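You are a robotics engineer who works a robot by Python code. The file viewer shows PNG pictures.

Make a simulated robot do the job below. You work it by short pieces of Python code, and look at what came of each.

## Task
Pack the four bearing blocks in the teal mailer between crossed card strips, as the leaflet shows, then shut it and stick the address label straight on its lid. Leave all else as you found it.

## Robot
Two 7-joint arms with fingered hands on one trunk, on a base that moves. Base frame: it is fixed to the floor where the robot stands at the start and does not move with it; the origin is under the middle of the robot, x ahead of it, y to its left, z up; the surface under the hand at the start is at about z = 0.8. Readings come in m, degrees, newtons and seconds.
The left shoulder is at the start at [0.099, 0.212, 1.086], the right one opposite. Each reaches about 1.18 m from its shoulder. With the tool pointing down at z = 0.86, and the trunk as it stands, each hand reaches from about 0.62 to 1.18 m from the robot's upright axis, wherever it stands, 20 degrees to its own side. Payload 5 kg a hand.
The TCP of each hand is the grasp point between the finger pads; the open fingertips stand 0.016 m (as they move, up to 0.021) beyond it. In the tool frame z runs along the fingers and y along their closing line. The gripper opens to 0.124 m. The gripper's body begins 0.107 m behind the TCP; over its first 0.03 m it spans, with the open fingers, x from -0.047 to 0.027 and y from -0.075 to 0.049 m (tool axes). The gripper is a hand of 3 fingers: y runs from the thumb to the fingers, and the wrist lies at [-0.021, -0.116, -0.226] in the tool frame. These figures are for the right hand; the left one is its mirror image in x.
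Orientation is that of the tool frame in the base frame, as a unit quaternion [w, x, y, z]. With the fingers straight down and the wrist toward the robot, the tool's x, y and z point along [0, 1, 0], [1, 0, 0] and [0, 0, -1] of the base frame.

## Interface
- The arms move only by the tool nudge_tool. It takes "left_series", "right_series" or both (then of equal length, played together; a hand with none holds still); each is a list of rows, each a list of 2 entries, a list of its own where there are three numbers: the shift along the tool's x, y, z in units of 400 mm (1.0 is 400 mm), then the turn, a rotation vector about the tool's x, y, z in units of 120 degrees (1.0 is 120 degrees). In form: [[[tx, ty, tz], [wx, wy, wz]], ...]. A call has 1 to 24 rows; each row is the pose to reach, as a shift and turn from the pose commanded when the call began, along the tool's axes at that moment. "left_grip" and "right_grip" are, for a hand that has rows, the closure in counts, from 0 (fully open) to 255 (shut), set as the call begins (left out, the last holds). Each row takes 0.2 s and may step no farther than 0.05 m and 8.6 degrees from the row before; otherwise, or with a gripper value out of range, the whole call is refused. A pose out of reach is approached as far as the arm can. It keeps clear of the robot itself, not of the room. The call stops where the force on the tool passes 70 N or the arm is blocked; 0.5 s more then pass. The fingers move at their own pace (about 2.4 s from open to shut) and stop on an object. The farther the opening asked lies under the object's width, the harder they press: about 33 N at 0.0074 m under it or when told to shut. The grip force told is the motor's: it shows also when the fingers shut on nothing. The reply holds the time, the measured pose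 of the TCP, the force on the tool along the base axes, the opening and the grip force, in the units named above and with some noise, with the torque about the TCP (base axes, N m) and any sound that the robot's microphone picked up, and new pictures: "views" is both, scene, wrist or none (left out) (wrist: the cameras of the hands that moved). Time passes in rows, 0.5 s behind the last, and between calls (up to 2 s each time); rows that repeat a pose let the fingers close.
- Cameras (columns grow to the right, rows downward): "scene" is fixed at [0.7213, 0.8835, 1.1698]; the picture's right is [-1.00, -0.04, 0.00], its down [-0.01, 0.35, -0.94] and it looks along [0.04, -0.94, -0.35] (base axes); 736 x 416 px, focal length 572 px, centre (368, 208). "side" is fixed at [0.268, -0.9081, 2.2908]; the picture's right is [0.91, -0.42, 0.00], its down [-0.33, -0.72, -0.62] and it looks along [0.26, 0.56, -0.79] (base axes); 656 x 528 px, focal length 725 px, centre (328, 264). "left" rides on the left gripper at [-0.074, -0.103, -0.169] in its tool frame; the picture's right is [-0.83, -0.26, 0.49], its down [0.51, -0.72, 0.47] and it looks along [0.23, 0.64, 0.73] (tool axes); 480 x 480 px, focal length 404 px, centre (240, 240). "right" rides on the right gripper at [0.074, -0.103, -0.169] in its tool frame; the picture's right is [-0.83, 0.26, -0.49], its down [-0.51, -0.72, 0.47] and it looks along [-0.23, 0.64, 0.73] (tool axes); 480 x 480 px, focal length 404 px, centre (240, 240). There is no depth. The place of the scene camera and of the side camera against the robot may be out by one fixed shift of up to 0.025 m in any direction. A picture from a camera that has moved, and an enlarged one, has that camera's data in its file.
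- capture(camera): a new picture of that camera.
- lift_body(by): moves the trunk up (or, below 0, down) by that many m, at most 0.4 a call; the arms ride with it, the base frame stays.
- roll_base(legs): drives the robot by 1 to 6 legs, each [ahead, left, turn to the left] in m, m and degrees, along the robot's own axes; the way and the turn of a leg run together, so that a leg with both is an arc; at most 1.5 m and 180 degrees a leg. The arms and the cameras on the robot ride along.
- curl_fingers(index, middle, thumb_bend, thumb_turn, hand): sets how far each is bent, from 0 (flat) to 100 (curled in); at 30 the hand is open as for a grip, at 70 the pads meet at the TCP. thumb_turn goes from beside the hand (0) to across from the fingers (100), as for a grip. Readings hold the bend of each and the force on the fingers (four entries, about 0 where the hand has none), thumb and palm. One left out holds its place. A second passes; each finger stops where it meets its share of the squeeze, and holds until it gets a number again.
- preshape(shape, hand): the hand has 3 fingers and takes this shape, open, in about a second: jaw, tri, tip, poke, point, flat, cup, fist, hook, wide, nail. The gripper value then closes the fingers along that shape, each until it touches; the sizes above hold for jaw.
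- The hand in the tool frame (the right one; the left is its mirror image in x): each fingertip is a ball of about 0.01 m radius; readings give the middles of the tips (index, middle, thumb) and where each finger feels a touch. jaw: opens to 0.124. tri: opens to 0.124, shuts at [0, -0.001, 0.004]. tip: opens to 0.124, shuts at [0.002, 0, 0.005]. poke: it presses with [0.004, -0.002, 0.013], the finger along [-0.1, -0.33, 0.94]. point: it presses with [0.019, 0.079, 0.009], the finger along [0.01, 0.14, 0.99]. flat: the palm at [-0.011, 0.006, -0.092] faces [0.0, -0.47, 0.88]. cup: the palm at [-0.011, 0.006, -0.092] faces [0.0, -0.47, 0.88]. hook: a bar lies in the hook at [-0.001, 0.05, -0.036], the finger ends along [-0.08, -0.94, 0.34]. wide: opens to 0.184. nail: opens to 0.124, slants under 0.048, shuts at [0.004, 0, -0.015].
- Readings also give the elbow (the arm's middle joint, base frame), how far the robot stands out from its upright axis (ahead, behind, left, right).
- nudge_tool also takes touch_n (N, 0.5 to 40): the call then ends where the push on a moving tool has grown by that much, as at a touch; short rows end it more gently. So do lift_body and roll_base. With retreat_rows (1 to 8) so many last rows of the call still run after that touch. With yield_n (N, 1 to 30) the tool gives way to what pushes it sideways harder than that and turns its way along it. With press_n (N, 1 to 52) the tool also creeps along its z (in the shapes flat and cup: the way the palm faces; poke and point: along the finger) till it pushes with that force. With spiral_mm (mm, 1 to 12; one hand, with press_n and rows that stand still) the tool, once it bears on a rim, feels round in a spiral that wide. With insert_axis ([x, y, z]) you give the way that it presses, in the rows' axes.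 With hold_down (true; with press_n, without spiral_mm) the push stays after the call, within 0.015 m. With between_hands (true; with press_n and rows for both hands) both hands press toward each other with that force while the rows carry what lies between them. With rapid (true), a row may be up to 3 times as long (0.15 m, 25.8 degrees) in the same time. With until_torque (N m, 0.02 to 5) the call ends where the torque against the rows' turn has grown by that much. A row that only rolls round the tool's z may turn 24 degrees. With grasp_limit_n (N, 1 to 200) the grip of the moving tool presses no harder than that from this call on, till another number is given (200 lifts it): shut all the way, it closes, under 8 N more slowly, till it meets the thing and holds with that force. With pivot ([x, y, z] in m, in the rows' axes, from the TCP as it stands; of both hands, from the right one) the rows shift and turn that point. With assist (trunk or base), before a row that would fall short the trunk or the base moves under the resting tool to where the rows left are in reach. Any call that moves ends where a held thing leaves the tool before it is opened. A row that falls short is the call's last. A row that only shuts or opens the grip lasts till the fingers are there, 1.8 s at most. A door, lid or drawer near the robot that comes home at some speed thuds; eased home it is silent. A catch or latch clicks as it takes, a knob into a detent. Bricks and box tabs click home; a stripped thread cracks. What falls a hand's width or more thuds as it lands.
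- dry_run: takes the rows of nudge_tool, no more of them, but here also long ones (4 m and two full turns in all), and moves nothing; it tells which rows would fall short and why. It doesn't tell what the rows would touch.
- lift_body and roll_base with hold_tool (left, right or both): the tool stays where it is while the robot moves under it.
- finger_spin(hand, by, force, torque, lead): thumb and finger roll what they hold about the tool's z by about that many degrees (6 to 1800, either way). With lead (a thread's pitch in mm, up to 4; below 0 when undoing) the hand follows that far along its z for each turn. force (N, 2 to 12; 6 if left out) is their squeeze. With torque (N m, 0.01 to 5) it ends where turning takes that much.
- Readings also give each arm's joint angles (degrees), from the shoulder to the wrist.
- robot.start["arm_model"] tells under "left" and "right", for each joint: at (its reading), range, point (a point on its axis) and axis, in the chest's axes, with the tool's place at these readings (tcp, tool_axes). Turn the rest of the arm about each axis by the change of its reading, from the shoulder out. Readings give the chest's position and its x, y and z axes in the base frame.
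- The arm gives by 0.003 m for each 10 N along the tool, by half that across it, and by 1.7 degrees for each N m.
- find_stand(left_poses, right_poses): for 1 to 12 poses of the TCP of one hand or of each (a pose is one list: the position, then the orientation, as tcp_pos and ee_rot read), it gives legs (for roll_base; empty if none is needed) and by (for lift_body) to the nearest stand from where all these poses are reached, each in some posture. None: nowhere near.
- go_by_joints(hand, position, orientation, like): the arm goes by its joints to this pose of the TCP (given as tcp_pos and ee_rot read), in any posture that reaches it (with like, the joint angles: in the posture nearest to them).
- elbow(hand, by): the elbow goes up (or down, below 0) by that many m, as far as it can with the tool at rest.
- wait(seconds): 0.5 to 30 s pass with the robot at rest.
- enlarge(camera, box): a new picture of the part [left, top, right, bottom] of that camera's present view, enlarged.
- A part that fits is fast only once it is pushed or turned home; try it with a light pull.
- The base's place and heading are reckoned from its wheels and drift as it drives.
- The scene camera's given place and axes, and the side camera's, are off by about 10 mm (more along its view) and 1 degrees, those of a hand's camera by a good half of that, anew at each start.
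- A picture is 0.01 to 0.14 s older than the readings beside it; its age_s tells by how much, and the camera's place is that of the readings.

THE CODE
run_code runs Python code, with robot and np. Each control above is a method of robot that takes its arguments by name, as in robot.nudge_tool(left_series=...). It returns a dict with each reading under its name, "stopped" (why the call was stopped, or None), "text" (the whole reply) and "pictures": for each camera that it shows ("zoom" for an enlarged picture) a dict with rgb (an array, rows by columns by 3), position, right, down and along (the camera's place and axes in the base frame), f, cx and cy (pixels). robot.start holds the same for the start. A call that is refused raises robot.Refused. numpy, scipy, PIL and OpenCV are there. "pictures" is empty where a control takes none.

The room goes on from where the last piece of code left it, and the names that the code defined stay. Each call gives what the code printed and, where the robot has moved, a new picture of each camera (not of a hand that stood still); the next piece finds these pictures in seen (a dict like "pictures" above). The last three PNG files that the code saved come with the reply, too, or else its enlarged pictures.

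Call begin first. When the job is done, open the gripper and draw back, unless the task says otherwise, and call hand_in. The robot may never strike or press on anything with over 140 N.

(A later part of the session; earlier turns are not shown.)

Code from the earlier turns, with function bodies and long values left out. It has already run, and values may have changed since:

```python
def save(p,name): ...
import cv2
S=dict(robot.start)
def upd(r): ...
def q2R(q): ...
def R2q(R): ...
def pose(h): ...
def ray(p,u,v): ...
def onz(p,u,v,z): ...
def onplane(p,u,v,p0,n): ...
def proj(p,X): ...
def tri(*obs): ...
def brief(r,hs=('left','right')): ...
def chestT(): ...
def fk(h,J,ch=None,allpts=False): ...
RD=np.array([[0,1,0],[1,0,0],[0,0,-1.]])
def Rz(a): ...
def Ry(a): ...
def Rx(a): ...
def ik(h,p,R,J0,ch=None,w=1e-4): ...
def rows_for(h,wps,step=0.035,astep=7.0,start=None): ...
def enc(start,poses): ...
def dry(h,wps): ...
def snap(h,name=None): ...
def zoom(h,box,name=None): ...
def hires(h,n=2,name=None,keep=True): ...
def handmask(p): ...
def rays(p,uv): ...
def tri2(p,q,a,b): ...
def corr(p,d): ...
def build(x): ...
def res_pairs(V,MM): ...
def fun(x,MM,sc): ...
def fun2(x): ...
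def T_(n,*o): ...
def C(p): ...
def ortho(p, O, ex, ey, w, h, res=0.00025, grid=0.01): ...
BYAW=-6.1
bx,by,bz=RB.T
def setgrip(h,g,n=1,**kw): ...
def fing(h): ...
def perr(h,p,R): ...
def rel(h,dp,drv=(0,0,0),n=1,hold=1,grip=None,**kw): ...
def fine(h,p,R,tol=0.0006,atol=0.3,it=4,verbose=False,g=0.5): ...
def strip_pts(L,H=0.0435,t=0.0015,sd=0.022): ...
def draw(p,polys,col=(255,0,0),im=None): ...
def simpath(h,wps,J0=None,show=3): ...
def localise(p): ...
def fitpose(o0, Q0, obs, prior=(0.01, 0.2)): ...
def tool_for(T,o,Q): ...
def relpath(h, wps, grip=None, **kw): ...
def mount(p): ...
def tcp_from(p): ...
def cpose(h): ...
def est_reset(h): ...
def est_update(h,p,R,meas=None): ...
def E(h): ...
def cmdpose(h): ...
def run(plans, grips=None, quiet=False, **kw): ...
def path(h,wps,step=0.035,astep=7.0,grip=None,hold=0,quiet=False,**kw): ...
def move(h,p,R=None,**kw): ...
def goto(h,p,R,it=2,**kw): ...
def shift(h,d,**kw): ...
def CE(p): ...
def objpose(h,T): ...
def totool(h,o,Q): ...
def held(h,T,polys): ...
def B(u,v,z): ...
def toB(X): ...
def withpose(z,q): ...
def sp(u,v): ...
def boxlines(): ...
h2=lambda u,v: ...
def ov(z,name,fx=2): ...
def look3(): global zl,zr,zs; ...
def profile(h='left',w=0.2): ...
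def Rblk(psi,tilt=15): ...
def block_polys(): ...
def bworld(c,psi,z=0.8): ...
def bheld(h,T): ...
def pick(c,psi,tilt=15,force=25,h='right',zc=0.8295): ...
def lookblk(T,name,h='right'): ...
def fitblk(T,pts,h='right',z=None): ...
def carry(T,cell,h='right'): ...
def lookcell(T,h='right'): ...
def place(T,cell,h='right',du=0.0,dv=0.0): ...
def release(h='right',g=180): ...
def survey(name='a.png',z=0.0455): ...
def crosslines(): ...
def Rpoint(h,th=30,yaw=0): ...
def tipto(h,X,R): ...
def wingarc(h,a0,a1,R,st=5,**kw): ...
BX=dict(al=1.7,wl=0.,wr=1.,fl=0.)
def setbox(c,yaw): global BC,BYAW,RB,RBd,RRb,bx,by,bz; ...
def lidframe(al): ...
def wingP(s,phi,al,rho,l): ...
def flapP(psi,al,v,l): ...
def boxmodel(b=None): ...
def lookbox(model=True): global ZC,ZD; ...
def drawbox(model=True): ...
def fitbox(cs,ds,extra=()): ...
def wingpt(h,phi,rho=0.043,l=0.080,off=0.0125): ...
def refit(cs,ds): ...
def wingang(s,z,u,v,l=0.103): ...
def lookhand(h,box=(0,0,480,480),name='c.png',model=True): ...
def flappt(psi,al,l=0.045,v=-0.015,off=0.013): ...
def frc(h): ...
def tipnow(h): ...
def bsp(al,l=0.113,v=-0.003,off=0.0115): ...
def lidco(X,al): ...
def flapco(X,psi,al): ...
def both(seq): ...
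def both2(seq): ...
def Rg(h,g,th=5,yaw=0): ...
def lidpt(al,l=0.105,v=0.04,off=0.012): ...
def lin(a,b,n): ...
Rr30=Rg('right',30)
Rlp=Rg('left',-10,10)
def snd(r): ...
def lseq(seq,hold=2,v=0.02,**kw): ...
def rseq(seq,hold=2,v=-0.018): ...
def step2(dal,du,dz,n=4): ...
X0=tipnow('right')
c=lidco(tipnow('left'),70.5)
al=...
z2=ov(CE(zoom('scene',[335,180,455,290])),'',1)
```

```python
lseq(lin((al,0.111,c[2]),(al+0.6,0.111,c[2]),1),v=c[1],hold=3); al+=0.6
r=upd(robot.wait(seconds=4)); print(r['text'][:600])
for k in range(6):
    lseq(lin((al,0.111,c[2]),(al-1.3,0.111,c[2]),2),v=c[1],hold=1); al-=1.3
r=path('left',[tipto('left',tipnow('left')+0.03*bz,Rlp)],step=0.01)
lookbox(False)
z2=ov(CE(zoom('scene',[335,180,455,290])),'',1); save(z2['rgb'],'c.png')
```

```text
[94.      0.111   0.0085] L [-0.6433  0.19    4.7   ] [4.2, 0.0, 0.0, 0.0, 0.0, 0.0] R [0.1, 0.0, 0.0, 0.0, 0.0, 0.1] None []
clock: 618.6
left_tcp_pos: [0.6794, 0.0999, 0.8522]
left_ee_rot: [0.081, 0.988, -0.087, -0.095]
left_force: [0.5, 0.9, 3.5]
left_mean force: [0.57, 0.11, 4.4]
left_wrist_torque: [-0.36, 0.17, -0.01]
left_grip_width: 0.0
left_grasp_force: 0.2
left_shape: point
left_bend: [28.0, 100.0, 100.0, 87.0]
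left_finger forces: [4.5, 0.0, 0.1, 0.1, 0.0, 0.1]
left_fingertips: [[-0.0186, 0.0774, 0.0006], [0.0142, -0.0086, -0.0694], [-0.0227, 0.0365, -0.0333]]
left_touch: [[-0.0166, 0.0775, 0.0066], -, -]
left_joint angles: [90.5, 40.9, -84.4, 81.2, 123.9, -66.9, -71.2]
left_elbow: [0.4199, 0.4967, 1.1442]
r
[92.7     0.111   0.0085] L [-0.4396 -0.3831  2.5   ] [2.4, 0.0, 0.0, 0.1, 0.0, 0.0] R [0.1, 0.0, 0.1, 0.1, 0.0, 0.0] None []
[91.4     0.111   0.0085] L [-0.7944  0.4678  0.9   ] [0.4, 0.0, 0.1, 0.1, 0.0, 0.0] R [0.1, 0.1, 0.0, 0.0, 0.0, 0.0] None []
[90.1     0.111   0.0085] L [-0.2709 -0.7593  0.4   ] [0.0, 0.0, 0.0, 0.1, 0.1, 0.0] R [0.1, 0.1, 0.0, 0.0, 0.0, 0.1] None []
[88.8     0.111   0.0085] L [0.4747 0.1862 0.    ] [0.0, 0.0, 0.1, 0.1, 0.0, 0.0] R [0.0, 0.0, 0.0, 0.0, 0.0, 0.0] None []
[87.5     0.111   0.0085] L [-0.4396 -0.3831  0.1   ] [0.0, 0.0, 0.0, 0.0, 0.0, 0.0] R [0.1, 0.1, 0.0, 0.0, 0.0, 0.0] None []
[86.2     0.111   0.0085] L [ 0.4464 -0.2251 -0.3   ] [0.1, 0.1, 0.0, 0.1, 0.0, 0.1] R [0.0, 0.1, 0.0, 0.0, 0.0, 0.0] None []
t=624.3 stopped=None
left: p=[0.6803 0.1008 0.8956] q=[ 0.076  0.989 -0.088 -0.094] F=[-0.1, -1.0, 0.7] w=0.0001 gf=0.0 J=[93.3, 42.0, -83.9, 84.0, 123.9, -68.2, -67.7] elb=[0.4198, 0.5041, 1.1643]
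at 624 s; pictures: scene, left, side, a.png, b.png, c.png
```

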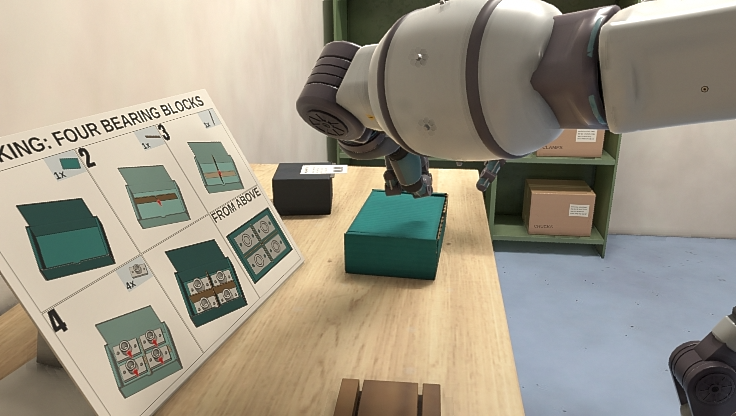

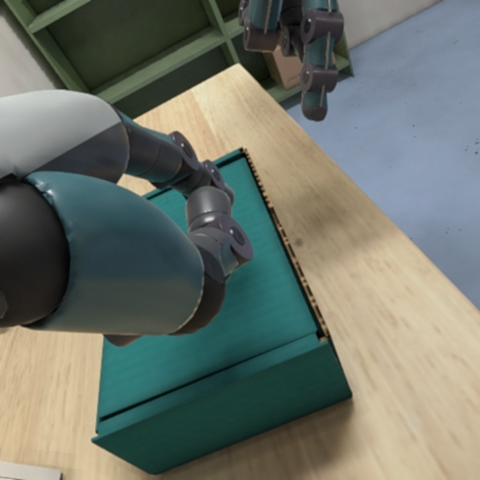

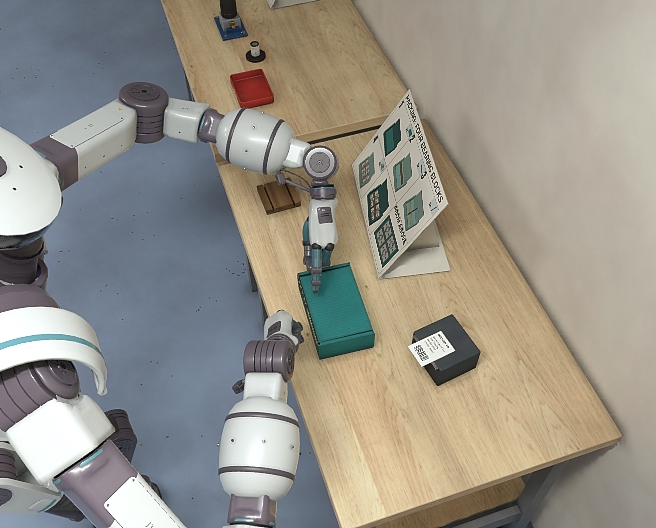

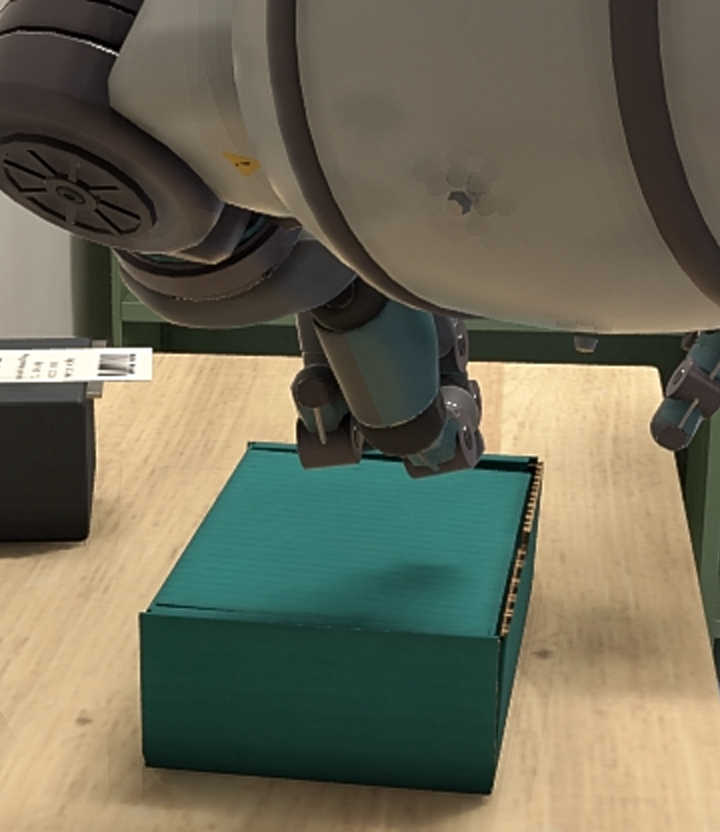

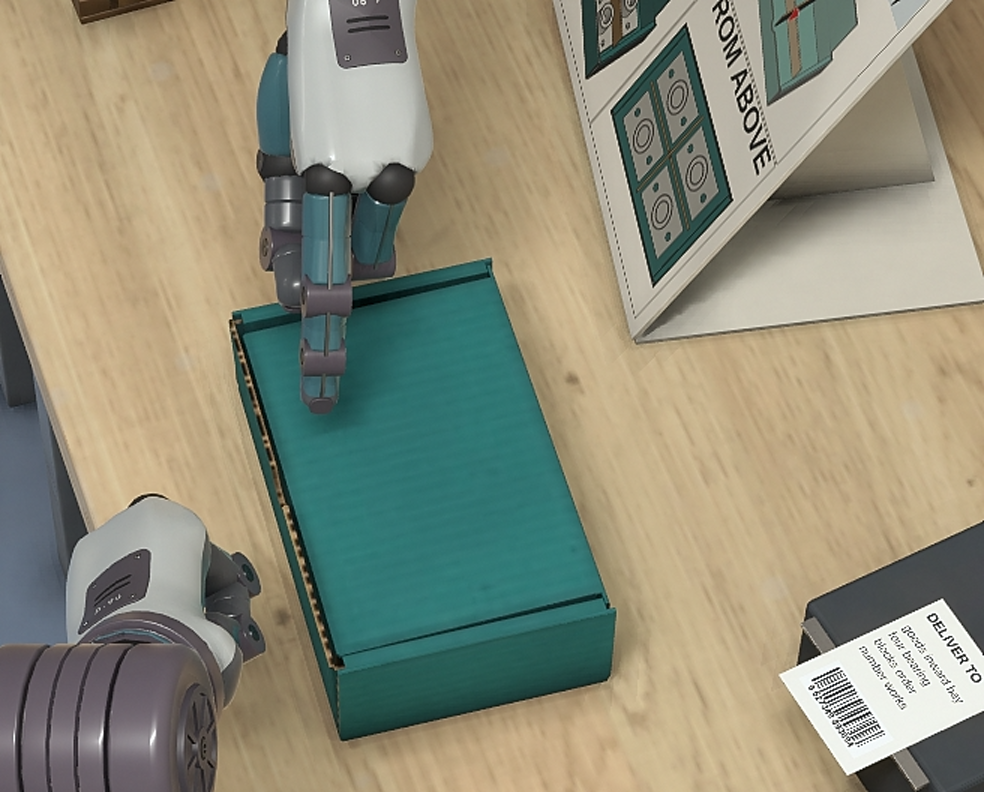

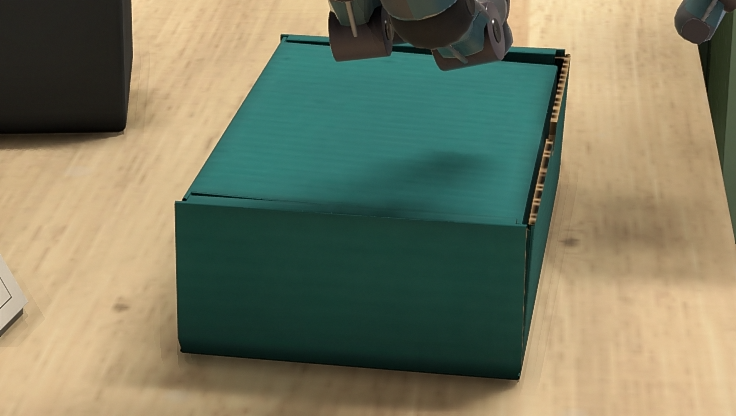

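```python
r=path('left',[tipto('left',B(-0.04,0.14,1.08),Rlp)],step=0.035)
for h in ('left','right'):
    print(h,[(j['range']) for j in robot.start['arm_model'][h]['joints']] if 'joints' in robot.start['arm_model'][h] else robot.start['arm_model'][h])
X0=tipnow('right')
Rv=Rz(20)@RD
r=path('right',[tipto('right',X0+0.08*bz-0.04*by,Rr30),(np.array([0.66,-0.22,1.02]),Rz(55)@RD),(np.array([0.74,-0.27,1.0]),Rv)],step=0.035)
z=hires('right',2); save(z['rgb'],'c.png')
z2=ov(CE(zoom('scene',[255,140,375,230])),'',1); save(z2['rgb'],'b.png')
```

```text
t=625.9 stopped=None
left: p=[0.703  0.2142 1.0632] q=[ 0.077  0.989 -0.088 -0.094] F=[-0.6, 0.7, 0.2] w=0.0001 gf=0.1 J=[103.3, 49.5, -78.6, 81.7, 130.1, -84.0, -66.6] elb=[0.3935, 0.5522, 1.2392]
left {'at': [93.53, 23.23, -18.17, 103.67, 30.33, -114.37, 24.09], 'range': [[-66.0, 170.0], [-23.0, 147.0], [-147.0, 147.0], [2.0, 144.0], [-164.0, 164.0], [-115.0, 115.0], [-172.0, 172.0]], 'point': [[0.02, 0.1279, 0.0], [0.02, 0.2117, 0.0], [0.1516, 0.2683, 0.0081], [0.4611, 0.3902, 0.0614], [0.4718, 0.349, 0.2008], [0.4254, 0.2374, 0.4757], [0.4781, 0.2374, 0.4598]], 'axis': [[0.0, -1.0, 0.0], [-0.0616, 0.0, 0.9981], [-0.9172, -0.3945, -0.0566], [0.3933, -0.8731, -0.2881], [0.1544, 0.3716, -0.9155], [-0.1182, -0.913, -0.3906], [-0.9572, 0.0001, 0.2895]], 'slides': [False, False, False, False, False, False, False], 'tcp': [0.652, 0.216, 0.3621], 'tool_axes': [[0.0001, 1.0, -0.0002], [0.8072, 0.0, 0.5903], [0.5903, -0.0002, -0.8072]]}
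right {'at': [38.05, 109.41, 16.81, 118.95, 95.01, -65.28, 36.53], 'range': [[-66.0, 170.0], [-23.0, 147.0], [-147.0, 147.0], [2.0, 144.0], [-164.0, 164.0], [-115.0, 115.0], [-172.0, 172.0]], 'point': [[0.02, -0.128, 0.0], [0.02, -0.2117, 0.0], [-0.0094, -0.3471, 0.0375], [-0.057, -0.6595, 0.1541], [0.0332, -0.6111, 0.2579], [0.2169, -0.4487, 0.4313], [0.2695, -0.4487, 0.4154]], 'axis': [[0.0, -1.0, 0.0], [-0.7874, 0.0, -0.6164], [-0.2048, -0.9432, 0.2616], [-0.7842, 0.3181, 0.5327], [0.6117, 0.5406, 0.5776], [0.1723, -0.8036, 0.5696], [0.9571, -0.0001, -0.2896]], 'slides': [False, False, False, False, False, False, False], 'tcp': [0.4434, -0.4274, 0.3176], 'tool_axes': [[0.0001, 1.0, 0.0], [0.8073, -0.0001, 0.5901], [0.5901, 0.0, -0.8073]]}
t=629.2 stopped=None
right: p=[ 0.7376 -0.2701  1.0011] q=[-0.001  0.574  0.819 -0.001] F=[-0.4, -0.5, -0.1] w=0.119 gf=0.1 J=[67.2, 52.2, -37.3, 109.0, 56.0, -75.5, 20.0] elb=[0.2977, -0.5766, 1.0855]
at 629 s; pictures: scene, right, left, side, c.png, b.png
```

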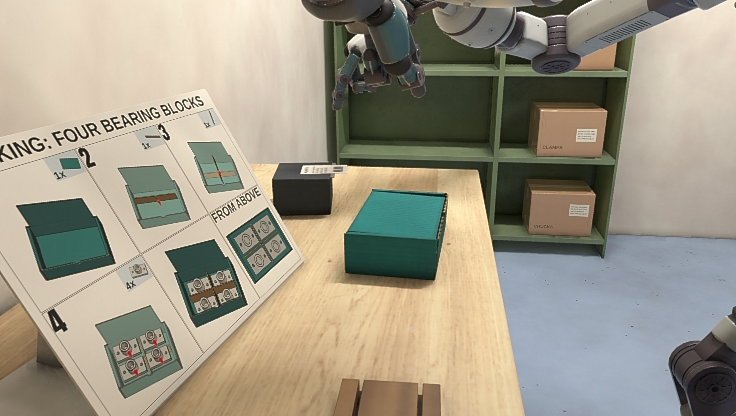

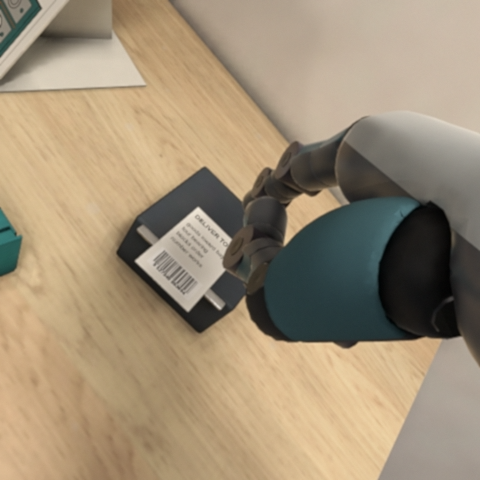

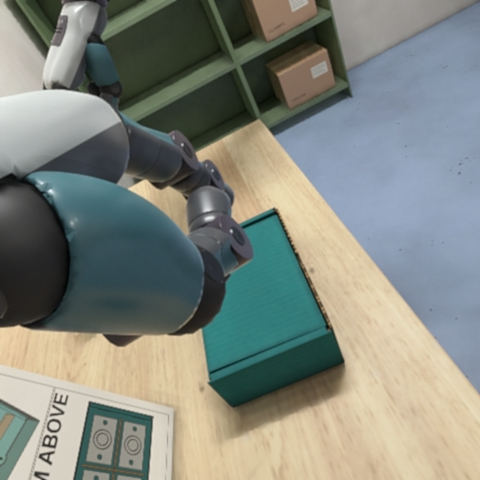

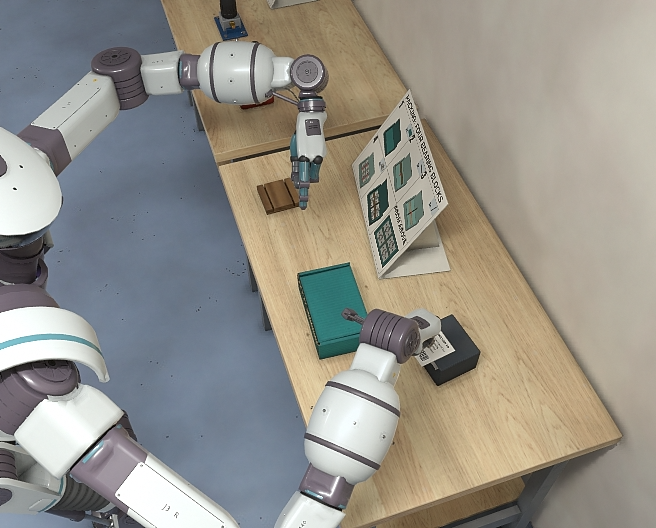

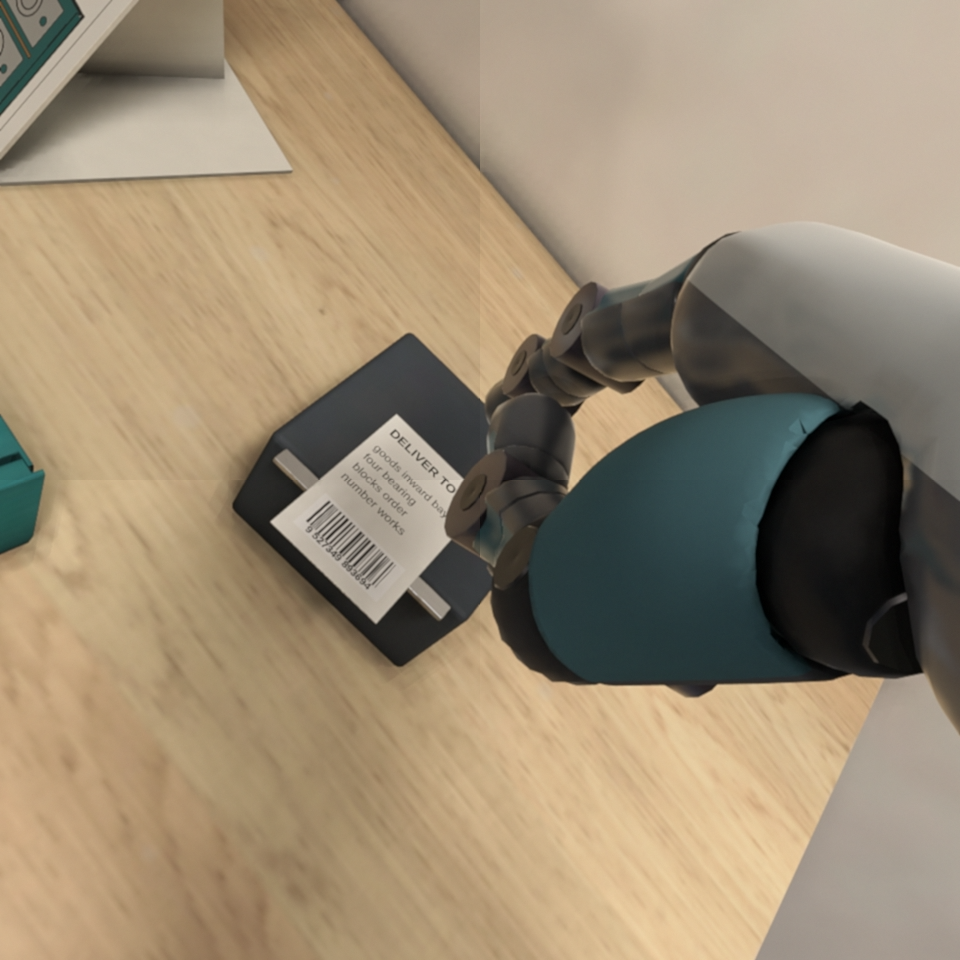

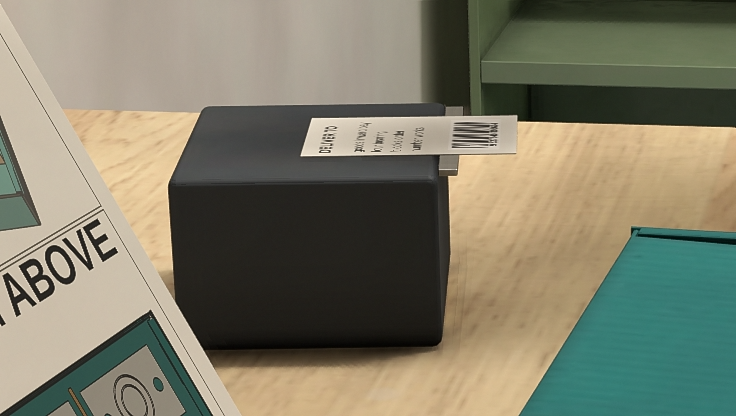

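```python
def Rup(yaw,tilt=0):
    return Rz(yaw)@Ry(tilt)@np.array([[0,-1,0],[0,0,-1],[1,0,0]],float).T
Ppick=np.array([0.793,-0.2175,0.875]); Rpick=Rup(2.7)
Pplace=B(-0.04,0,0.905); Rplace=Rup(BYAW,28)
rng=np.random.default_rng(0)
lo=np.array([-66,-23,-147,2,-164,-115,-172]); hi=np.array([170,147,147,144,164,115,172])
for nm,(p,R) in dict(pick=(Ppick,Rpick),place=(Pplace,Rplace)).items():
    print(nm)
    for k in range(10):
        J0=np.array([55,45,-40,115,rng.uniform(-150,150),rng.uniform(-90,90),rng.uniform(-160,160)])
        J,e=ik('right',p,R,J0)
        if e<0.002: print(J.round(0),round(e,4),fk('right',J,allpts=True)[2][3])
```

```text
pick
[  45.   39.  -40.  110.    7.  -61. -132.] 0.0 [ 0.2326 -0.4933  0.9402]
[  46.   40.  -42.  110.    8.  -61. -130.] 0.0 [ 0.2366 -0.4991  0.9469]
[  43.   37.  -37.  110.    7.  -61. -135.] 0.0 [ 0.2251 -0.4817  0.9274]
[ 31.  -7.   5. 110.   1. -65. 170.] 0.0 [ 0.1601 -0.1589  0.8214]
place
[  74.   23.  -71.  115.   33. -105.  -95.] 0.0 [ 0.4209 -0.3695  1.0156]
[ 93.  26. -91. 115.  45. -93. -81.] 0.0 [ 0.4769 -0.3881  1.133 ]
[  98.   26.  -97.  115. -132.   90.  103.] 0.0 [ 0.4895 -0.3858  1.1692]
[ 101.   25. -100.  115.   49.  -88.  -75.] 0.0001 [ 0.4952 -0.3833  1.1879]
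[ 85.  26. -83. 115.  40. -98. -86.] 0.0 [ 0.4567 -0.3856  1.0843]
[ 32. -20. -21. 115. 151. 107.  18.] 0.0 [ 0.1632 -0.0353  0.8536]
[  75.   23.  -72.  115. -147.  104.   86.] 0.0 [ 0.4229 -0.3707  1.0191]
[  70.   22.  -67.  115.   29. -107.  -99.] 0.0 [ 0.4049 -0.3589  0.99  ]
[  71.   22.  -68.  115.   30. -106.  -98.] 0.0 [ 0.4085 -0.3615  0.9956]
at 629 s; pictures: none, as the robot has not moved
```

```python
vR=localise(CE(hires('right',2)))
r=move('right',np.array([0.70,-0.30,1.08]),Rv)
r=upd(robot.preshape(shape='jaw',hand='right')); setgrip('right',200,n=4)
J0=np.array(S['right_joint angles']); Ppre=np.array([0.72,-0.26,1.02])
J1,e=ik('right',Ppre,Rpick,[55,50,-45,120,15,-61,-125]); print(J0,J1.round(0),e)
wps=[]
for f in np.linspace(0,1,13)[1:]:
    p,R=fk('right',J0+(J1-J0)*f); wps.append((p,R)); print(p,R[:,2])
wps[-1]=(Ppre,Rpick)
dry('right',wps)
```

```text
n 181 inl 144 tcp true-read mm [-1.326  -0.2439 -0.6314] rot deg [0.1319 0.2276 0.0289]
t=630.3 stopped=None
right: p=[ 0.6993 -0.2978  1.0798] q=[0.001 0.575 0.818 0.   ] F=[-0.5, 0.6, 0.2] w=0.119 gf=0.1 J=[70.1, 58.1, -33.4, 114.7, 63.2, -80.3, 21.2] elb=[0.278, -0.6094, 1.1275]
[ 70.2  58.1 -33.4 114.6  63.3 -80.4  21.2] [  54.   56.  -43.  129.   20.  -71. -123.] 1.4619650183568786e-06
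[ 0.6998 -0.307   1.0627] [ 0.0778 -0.1539 -0.985 ]
[ 0.7019 -0.315   1.048 ] [ 0.1721 -0.2907 -0.9412]
[ 0.7051 -0.3218  1.0364] [ 0.2804 -0.4032 -0.8711]
[ 0.7091 -0.3267  1.0278] [ 0.3975 -0.4851 -0.7788]
[ 0.7136 -0.3293  1.0219] [ 0.5176 -0.5321 -0.67  ]
[ 0.7181 -0.3289  1.0184] [ 0.6347 -0.5417 -0.551 ]
[ 0.7221 -0.3253  1.0169] [ 0.7429 -0.5138 -0.4289]
[ 0.7252 -0.3183  1.0169] [ 0.8369 -0.4506 -0.3108]
[ 0.727  -0.308   1.0177] [ 0.912  -0.3562 -0.2034]
[ 0.7269 -0.2945  1.0188] [ 0.965  -0.2367 -0.1128]
[ 0.7246 -0.2784  1.0197] [ 0.994  -0.0995 -0.0438]
[ 0.72 -0.26  1.02] [0.9989 0.0471 0.    ]
every row is in reach
right fingertips at the last pose, as now bent (base frame): [[0.726, -0.268, 0.996], [0.725, -0.244, 0.996], [0.724, -0.261, 1.043]]
at 634 s; pictures: scene, right, side, 771_zoom.png, 772_zoom.png, 773_zoom.png
```

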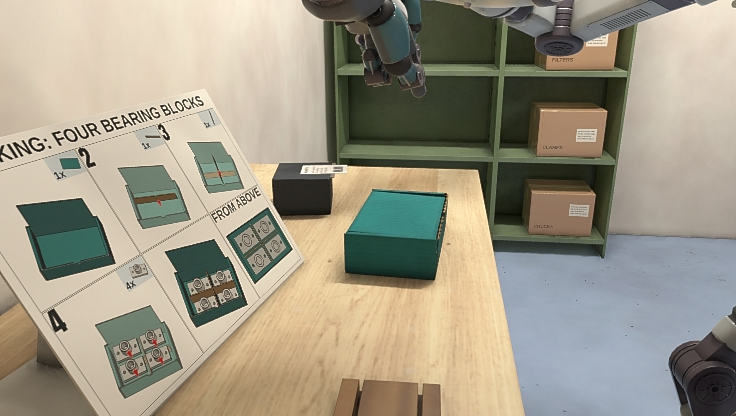

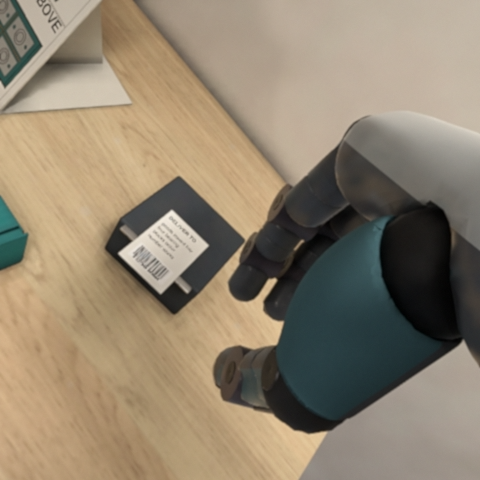

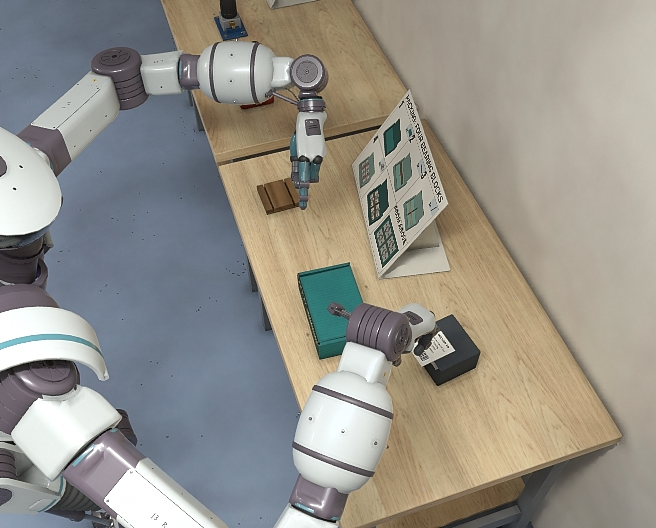

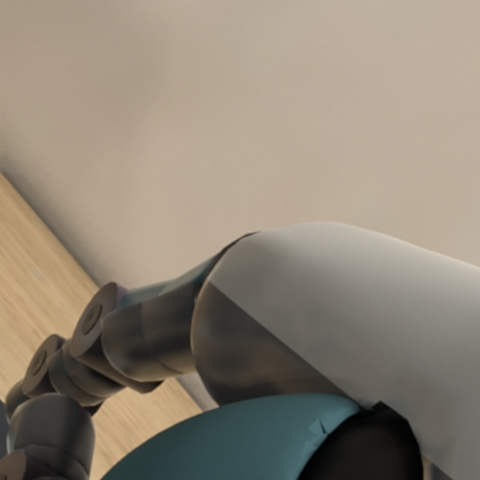

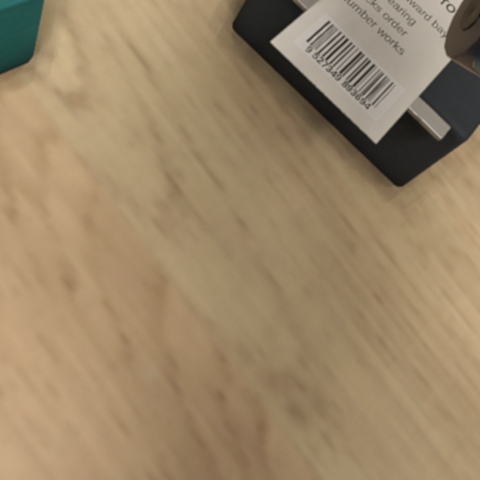

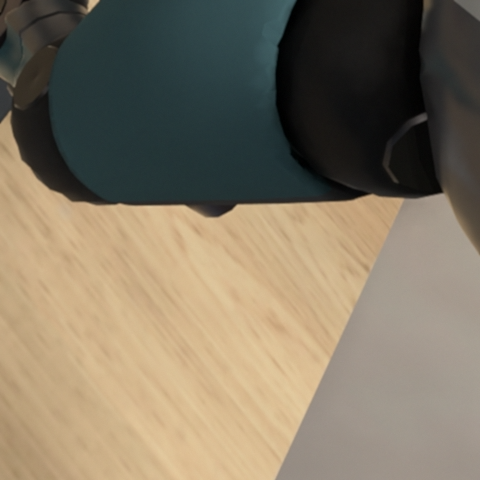

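```python
vR2=localise(CE(hires('right',2)))
vS=CE(zoom('scene',[290,155,360,195]))
LAB0=np.array([[0.8764,-0.183,0.875],[0.8784,-0.2439,0.875],[0.7891,-0.2479,0.875],[0.7859,-0.1879,0.875]])
print(proj(vR2,LAB0),proj(vS,LAB0))
def crop(v,box,k,name,polys=()):
    l,t,r_,b=box; im=cv2.resize(v['rgb'][t:b,l:r_],None,fx=k,fy=k,interpolation=cv2.INTER_CUBIC)
    q=dict(v); q['rgb']=im; q['f']=v['f']*k; q['cx']=(v['cx']-l)*k; q['cy']=(v['cy']-t)*k
    save(draw(q,list(polys)),name); return q
cR=crop(vR2,(220,400,440,620),4,'a.png'); save(vS['rgb'],'b.png')
r=path('right',wps,step=0.035,astep=7)
```

```text
n 190 inl 168 tcp true-read mm [-0.689   0.0002 -0.697 ] rot deg [-0.001   0.0315 -0.176 ]
[[343.2999 419.1153]
 [417.0272 491.8715]
 [321.6267 587.7292]
 [236.3361 507.2387]] [[111.8477 198.6712]
 [142.5267 111.5575]
 [601.5993 106.642 ]
 [601.6092 192.0026]]
t=641.4 stopped=None
right: p=[ 0.7209 -0.261   1.0193] q=[ 0.513 -0.512  0.487 -0.488] F=[0.6, -0.8, -0.3] w=0.0278 gf=0.0 J=[77.4, 64.0, -71.6, 128.8, 20.4, -65.3, -108.2] elb=[0.2613, -0.6293, 1.1591]
at 641 s; pictures: scene, right, side, a.png, b.png
```

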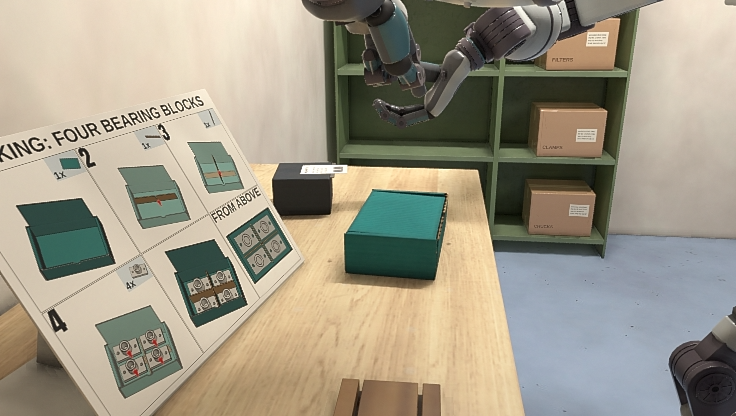

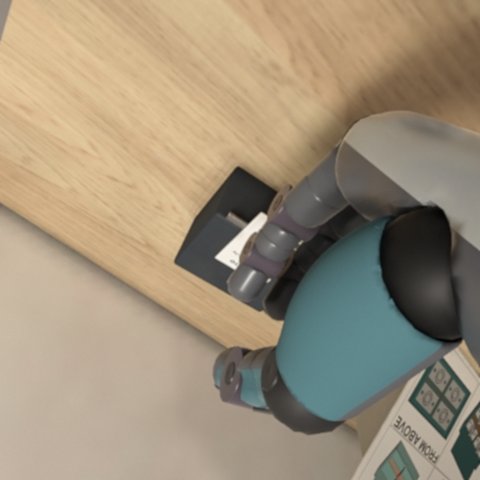

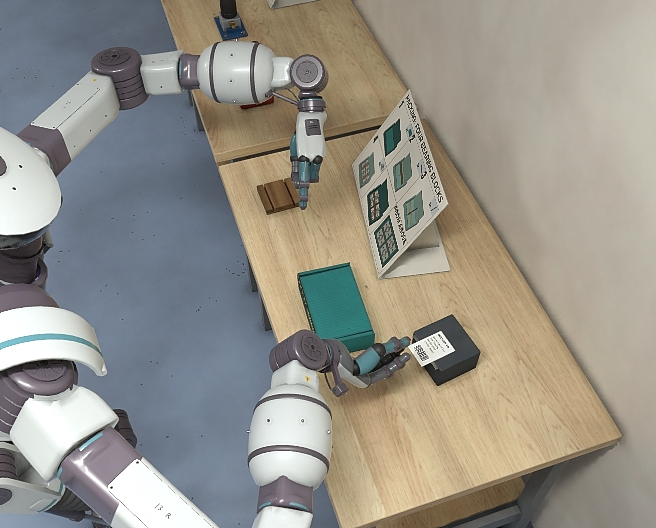

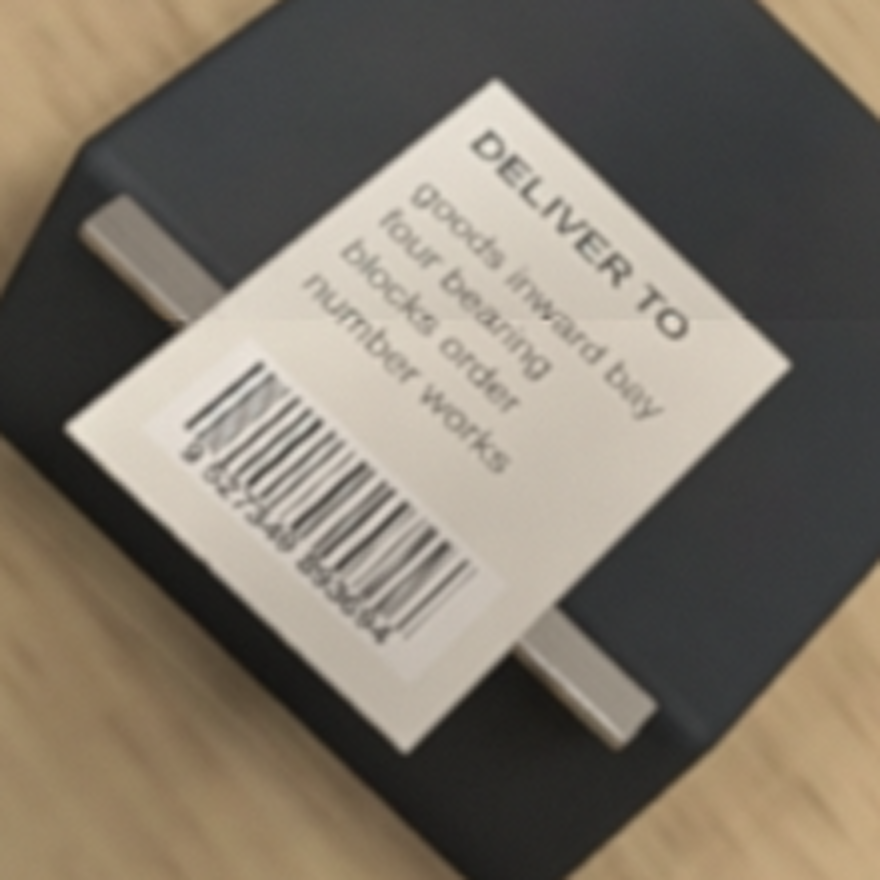

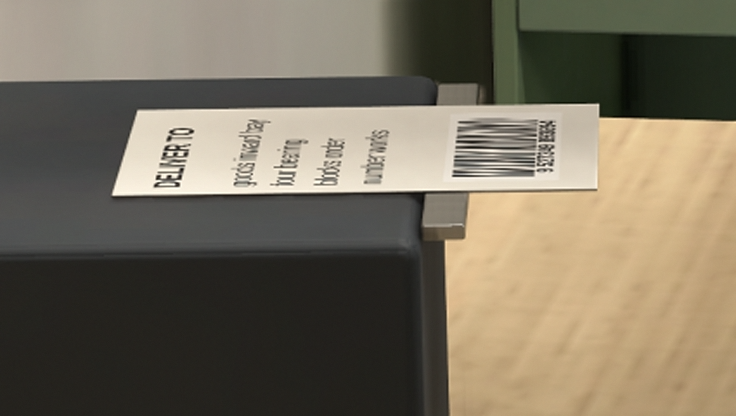

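```python
pa=[(496,77),(794,364),(407,756),(63,428)]; pb=[(111,196),(137,110),(599,103),(598,190)]
LAB=[]
for a,b in zip(pa,pb):
    X,e=tri((cR,*a),(vS,*b)); LAB.append(X); print(X,e)
LAB=np.array(LAB)
ax=(LAB[0]+LAB[1]-LAB[2]-LAB[3])/2; wd=(LAB[0]+LAB[3]-LAB[1]-LAB[2])/2
lyaw=np.degrees(np.arctan2(ax[1],ax[0])); print(np.linalg.norm(ax),np.linalg.norm(wd),lyaw,np.degrees(np.arctan2(-wd[0],wd[1])))
for q in [(80,232),(620,750),(657,708),(122,194)]: print('bar',onz(cR,*q,0.8745))
Lnear=(LAB[2]+LAB[3])/2; print(Lnear)
Rpick=Rup(2.7); la=Rpick[:,2]
r=path('right',[(Lnear-0.05*la+np.array([0,0,0.07]),Rpick),(Lnear-0.04*la,Rpick)],step=0.025)
print(S['right_fingertips'])
z2=ov(CE(zoom('scene',[300,110,460,230])),'',1.5); save(z2['rgb'],'b.png')
z3=ov(CE(zoom('side',[340,290,490,400])),'',1.5); save(z3['rgb'],'a.png')
```

```text
[ 0.8765 -0.1834  0.8753] [0.0, 0.0]
[ 0.8794 -0.2441  0.8752] [0.0, 0.0]
[ 0.7891 -0.2485  0.8753] [0.0005, 0.0005]
[ 0.7861 -0.1877  0.8752] [0.0004, 0.0004]
0.09046030405636789 0.060843360327120295 2.738515410534648 2.796911068679326
bar [ 0.808  -0.1676  0.8745]
bar [ 0.8125 -0.267   0.8745]
bar [ 0.8213 -0.2665  0.8745]
bar [ 0.8167 -0.1665  0.8745]
[ 0.7876 -0.2181  0.8752]
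t=643.3 stopped=None
right: p=[ 0.7495 -0.2188  0.8737] q=[ 0.513 -0.511  0.487 -0.488] F=[0.7, -0.4, 0.7] w=0.0278 gf=0.0 J=[69.2, 53.7, -76.6, 115.9, 5.1, -59.9, -102.0] elb=[0.2876, -0.5772, 1.0774]
[[0.0081, 0.0222, 0.0048], [-0.0157, 0.023, 0.0054], [0.0002, -0.0237, 0.0028]]
at 643 s; pictures: scene, right, side, b.png, a.png
```

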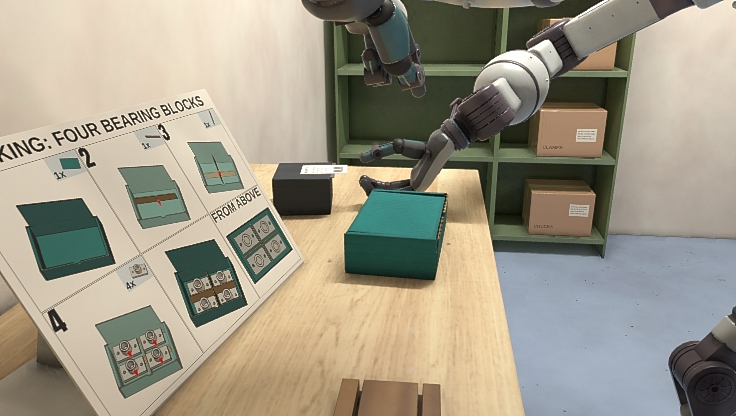

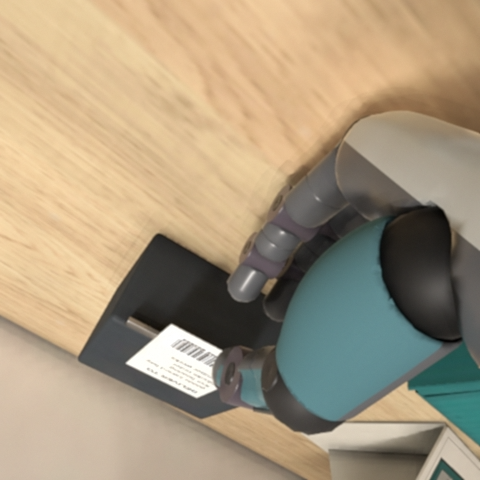

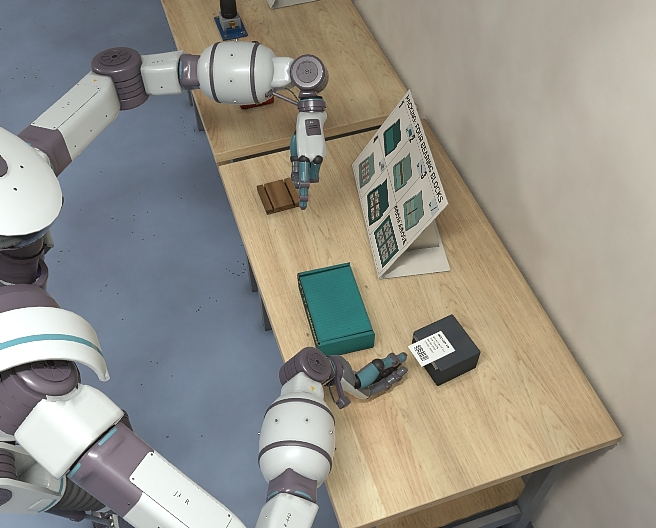

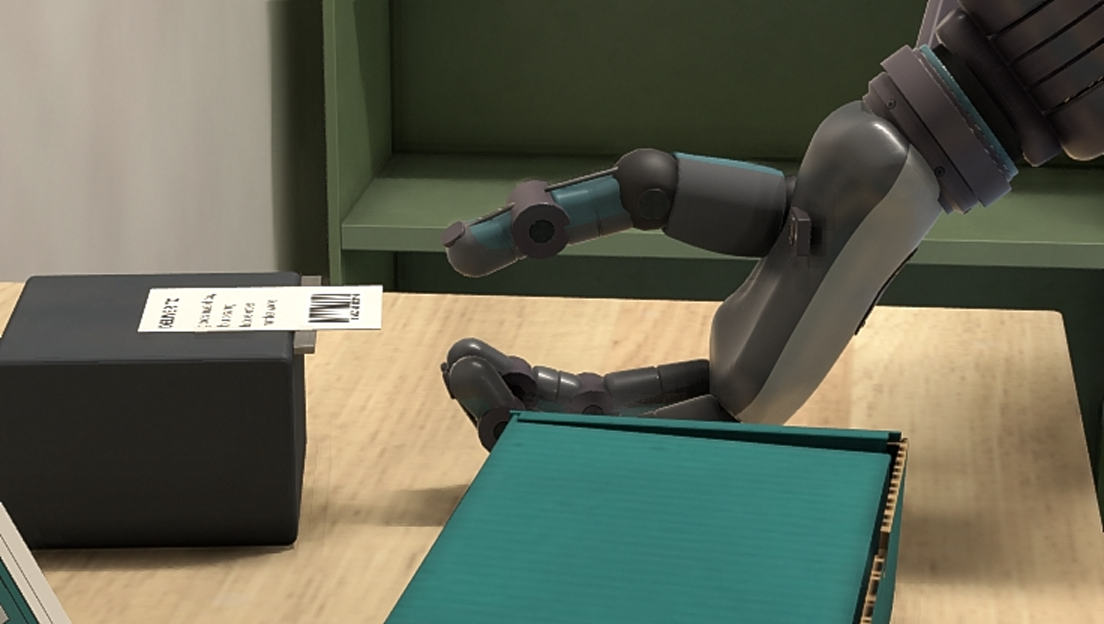

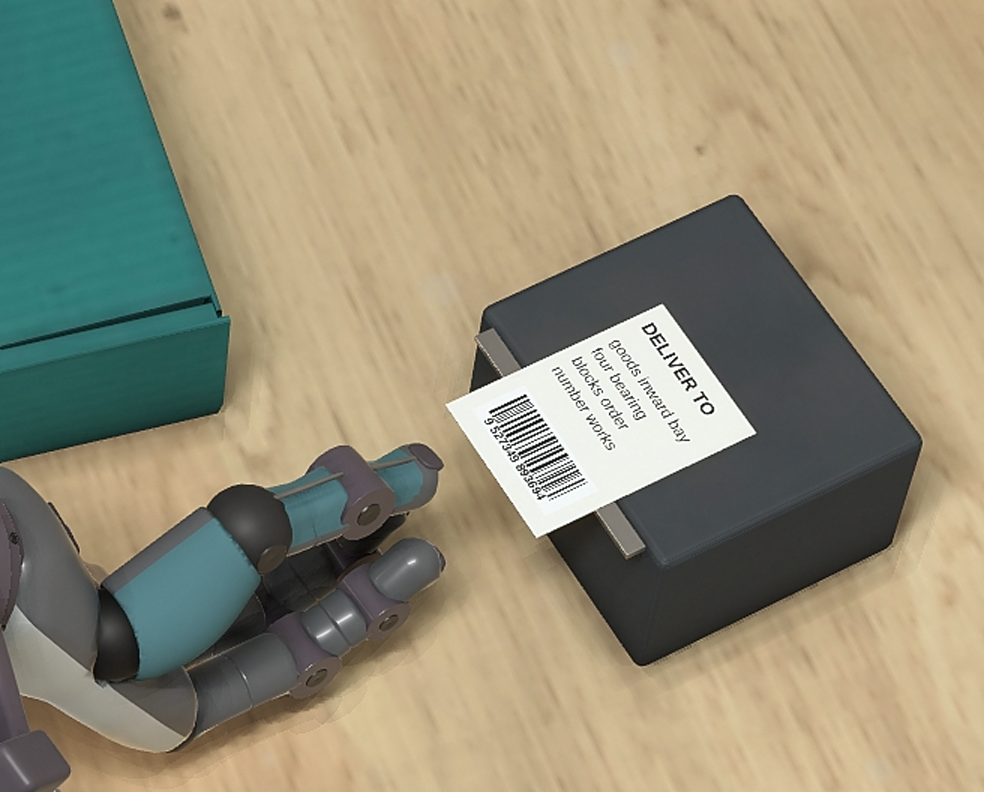

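```python
r=move('right',Lnear-0.05*la+np.array([0,0,0.045]),Rpick)
r=setgrip('right',255,n=3,grasp_limit_n=10); print(S['right_fingertips'],S['right_bend'],S['right_finger forces'],S['right_grip_width'],S['right_grasp_force'])
zs=ov(CE(zoom('scene',[350,115,450,180])),'',1.5)
p,R=E('right')
g=[np.array([p+R@np.array([-0.016,y,-0.12]),p+R@np.array([-0.016,y,0.03])]) for y in (0,0.02,0.04,0.06)]+[np.array([p+R@np.array([-0.016,-0.03,zz]),p+R@np.array([-0.016,0.07,zz])]) for zz in (0,-0.02,-0.04,-0.06,-0.08,-0.1)]
save(draw(zs,g),'a.png')
z=ov(CE(zoom('right',[160,200,360,400])),''); save(z['rgb'],'c.png')
```

```text
t=644.2 stopped=None
right: p=[ 0.7358 -0.2209  0.9205] q=[ 0.512 -0.512  0.488 -0.486] F=[0.7, -0.1, -0.5] w=0.0279 gf=0.1 J=[71.5, 56.0, -75.2, 121.0, 9.4, -63.3, -103.8] elb=[0.2878, -0.5896, 1.0956]
[[0.0075, 0.0054, 0.0052], [-0.0157, 0.0034, 0.0037], [0.0001, -0.0069, 0.002]] [70.0, 71.0, 71.0, 100.0] [0.1, 0.1, 0.0, 0.0, 0.0, 0.1] 0.0 10.2
at 646 s; pictures: scene, right, side, a.png, c.png
```

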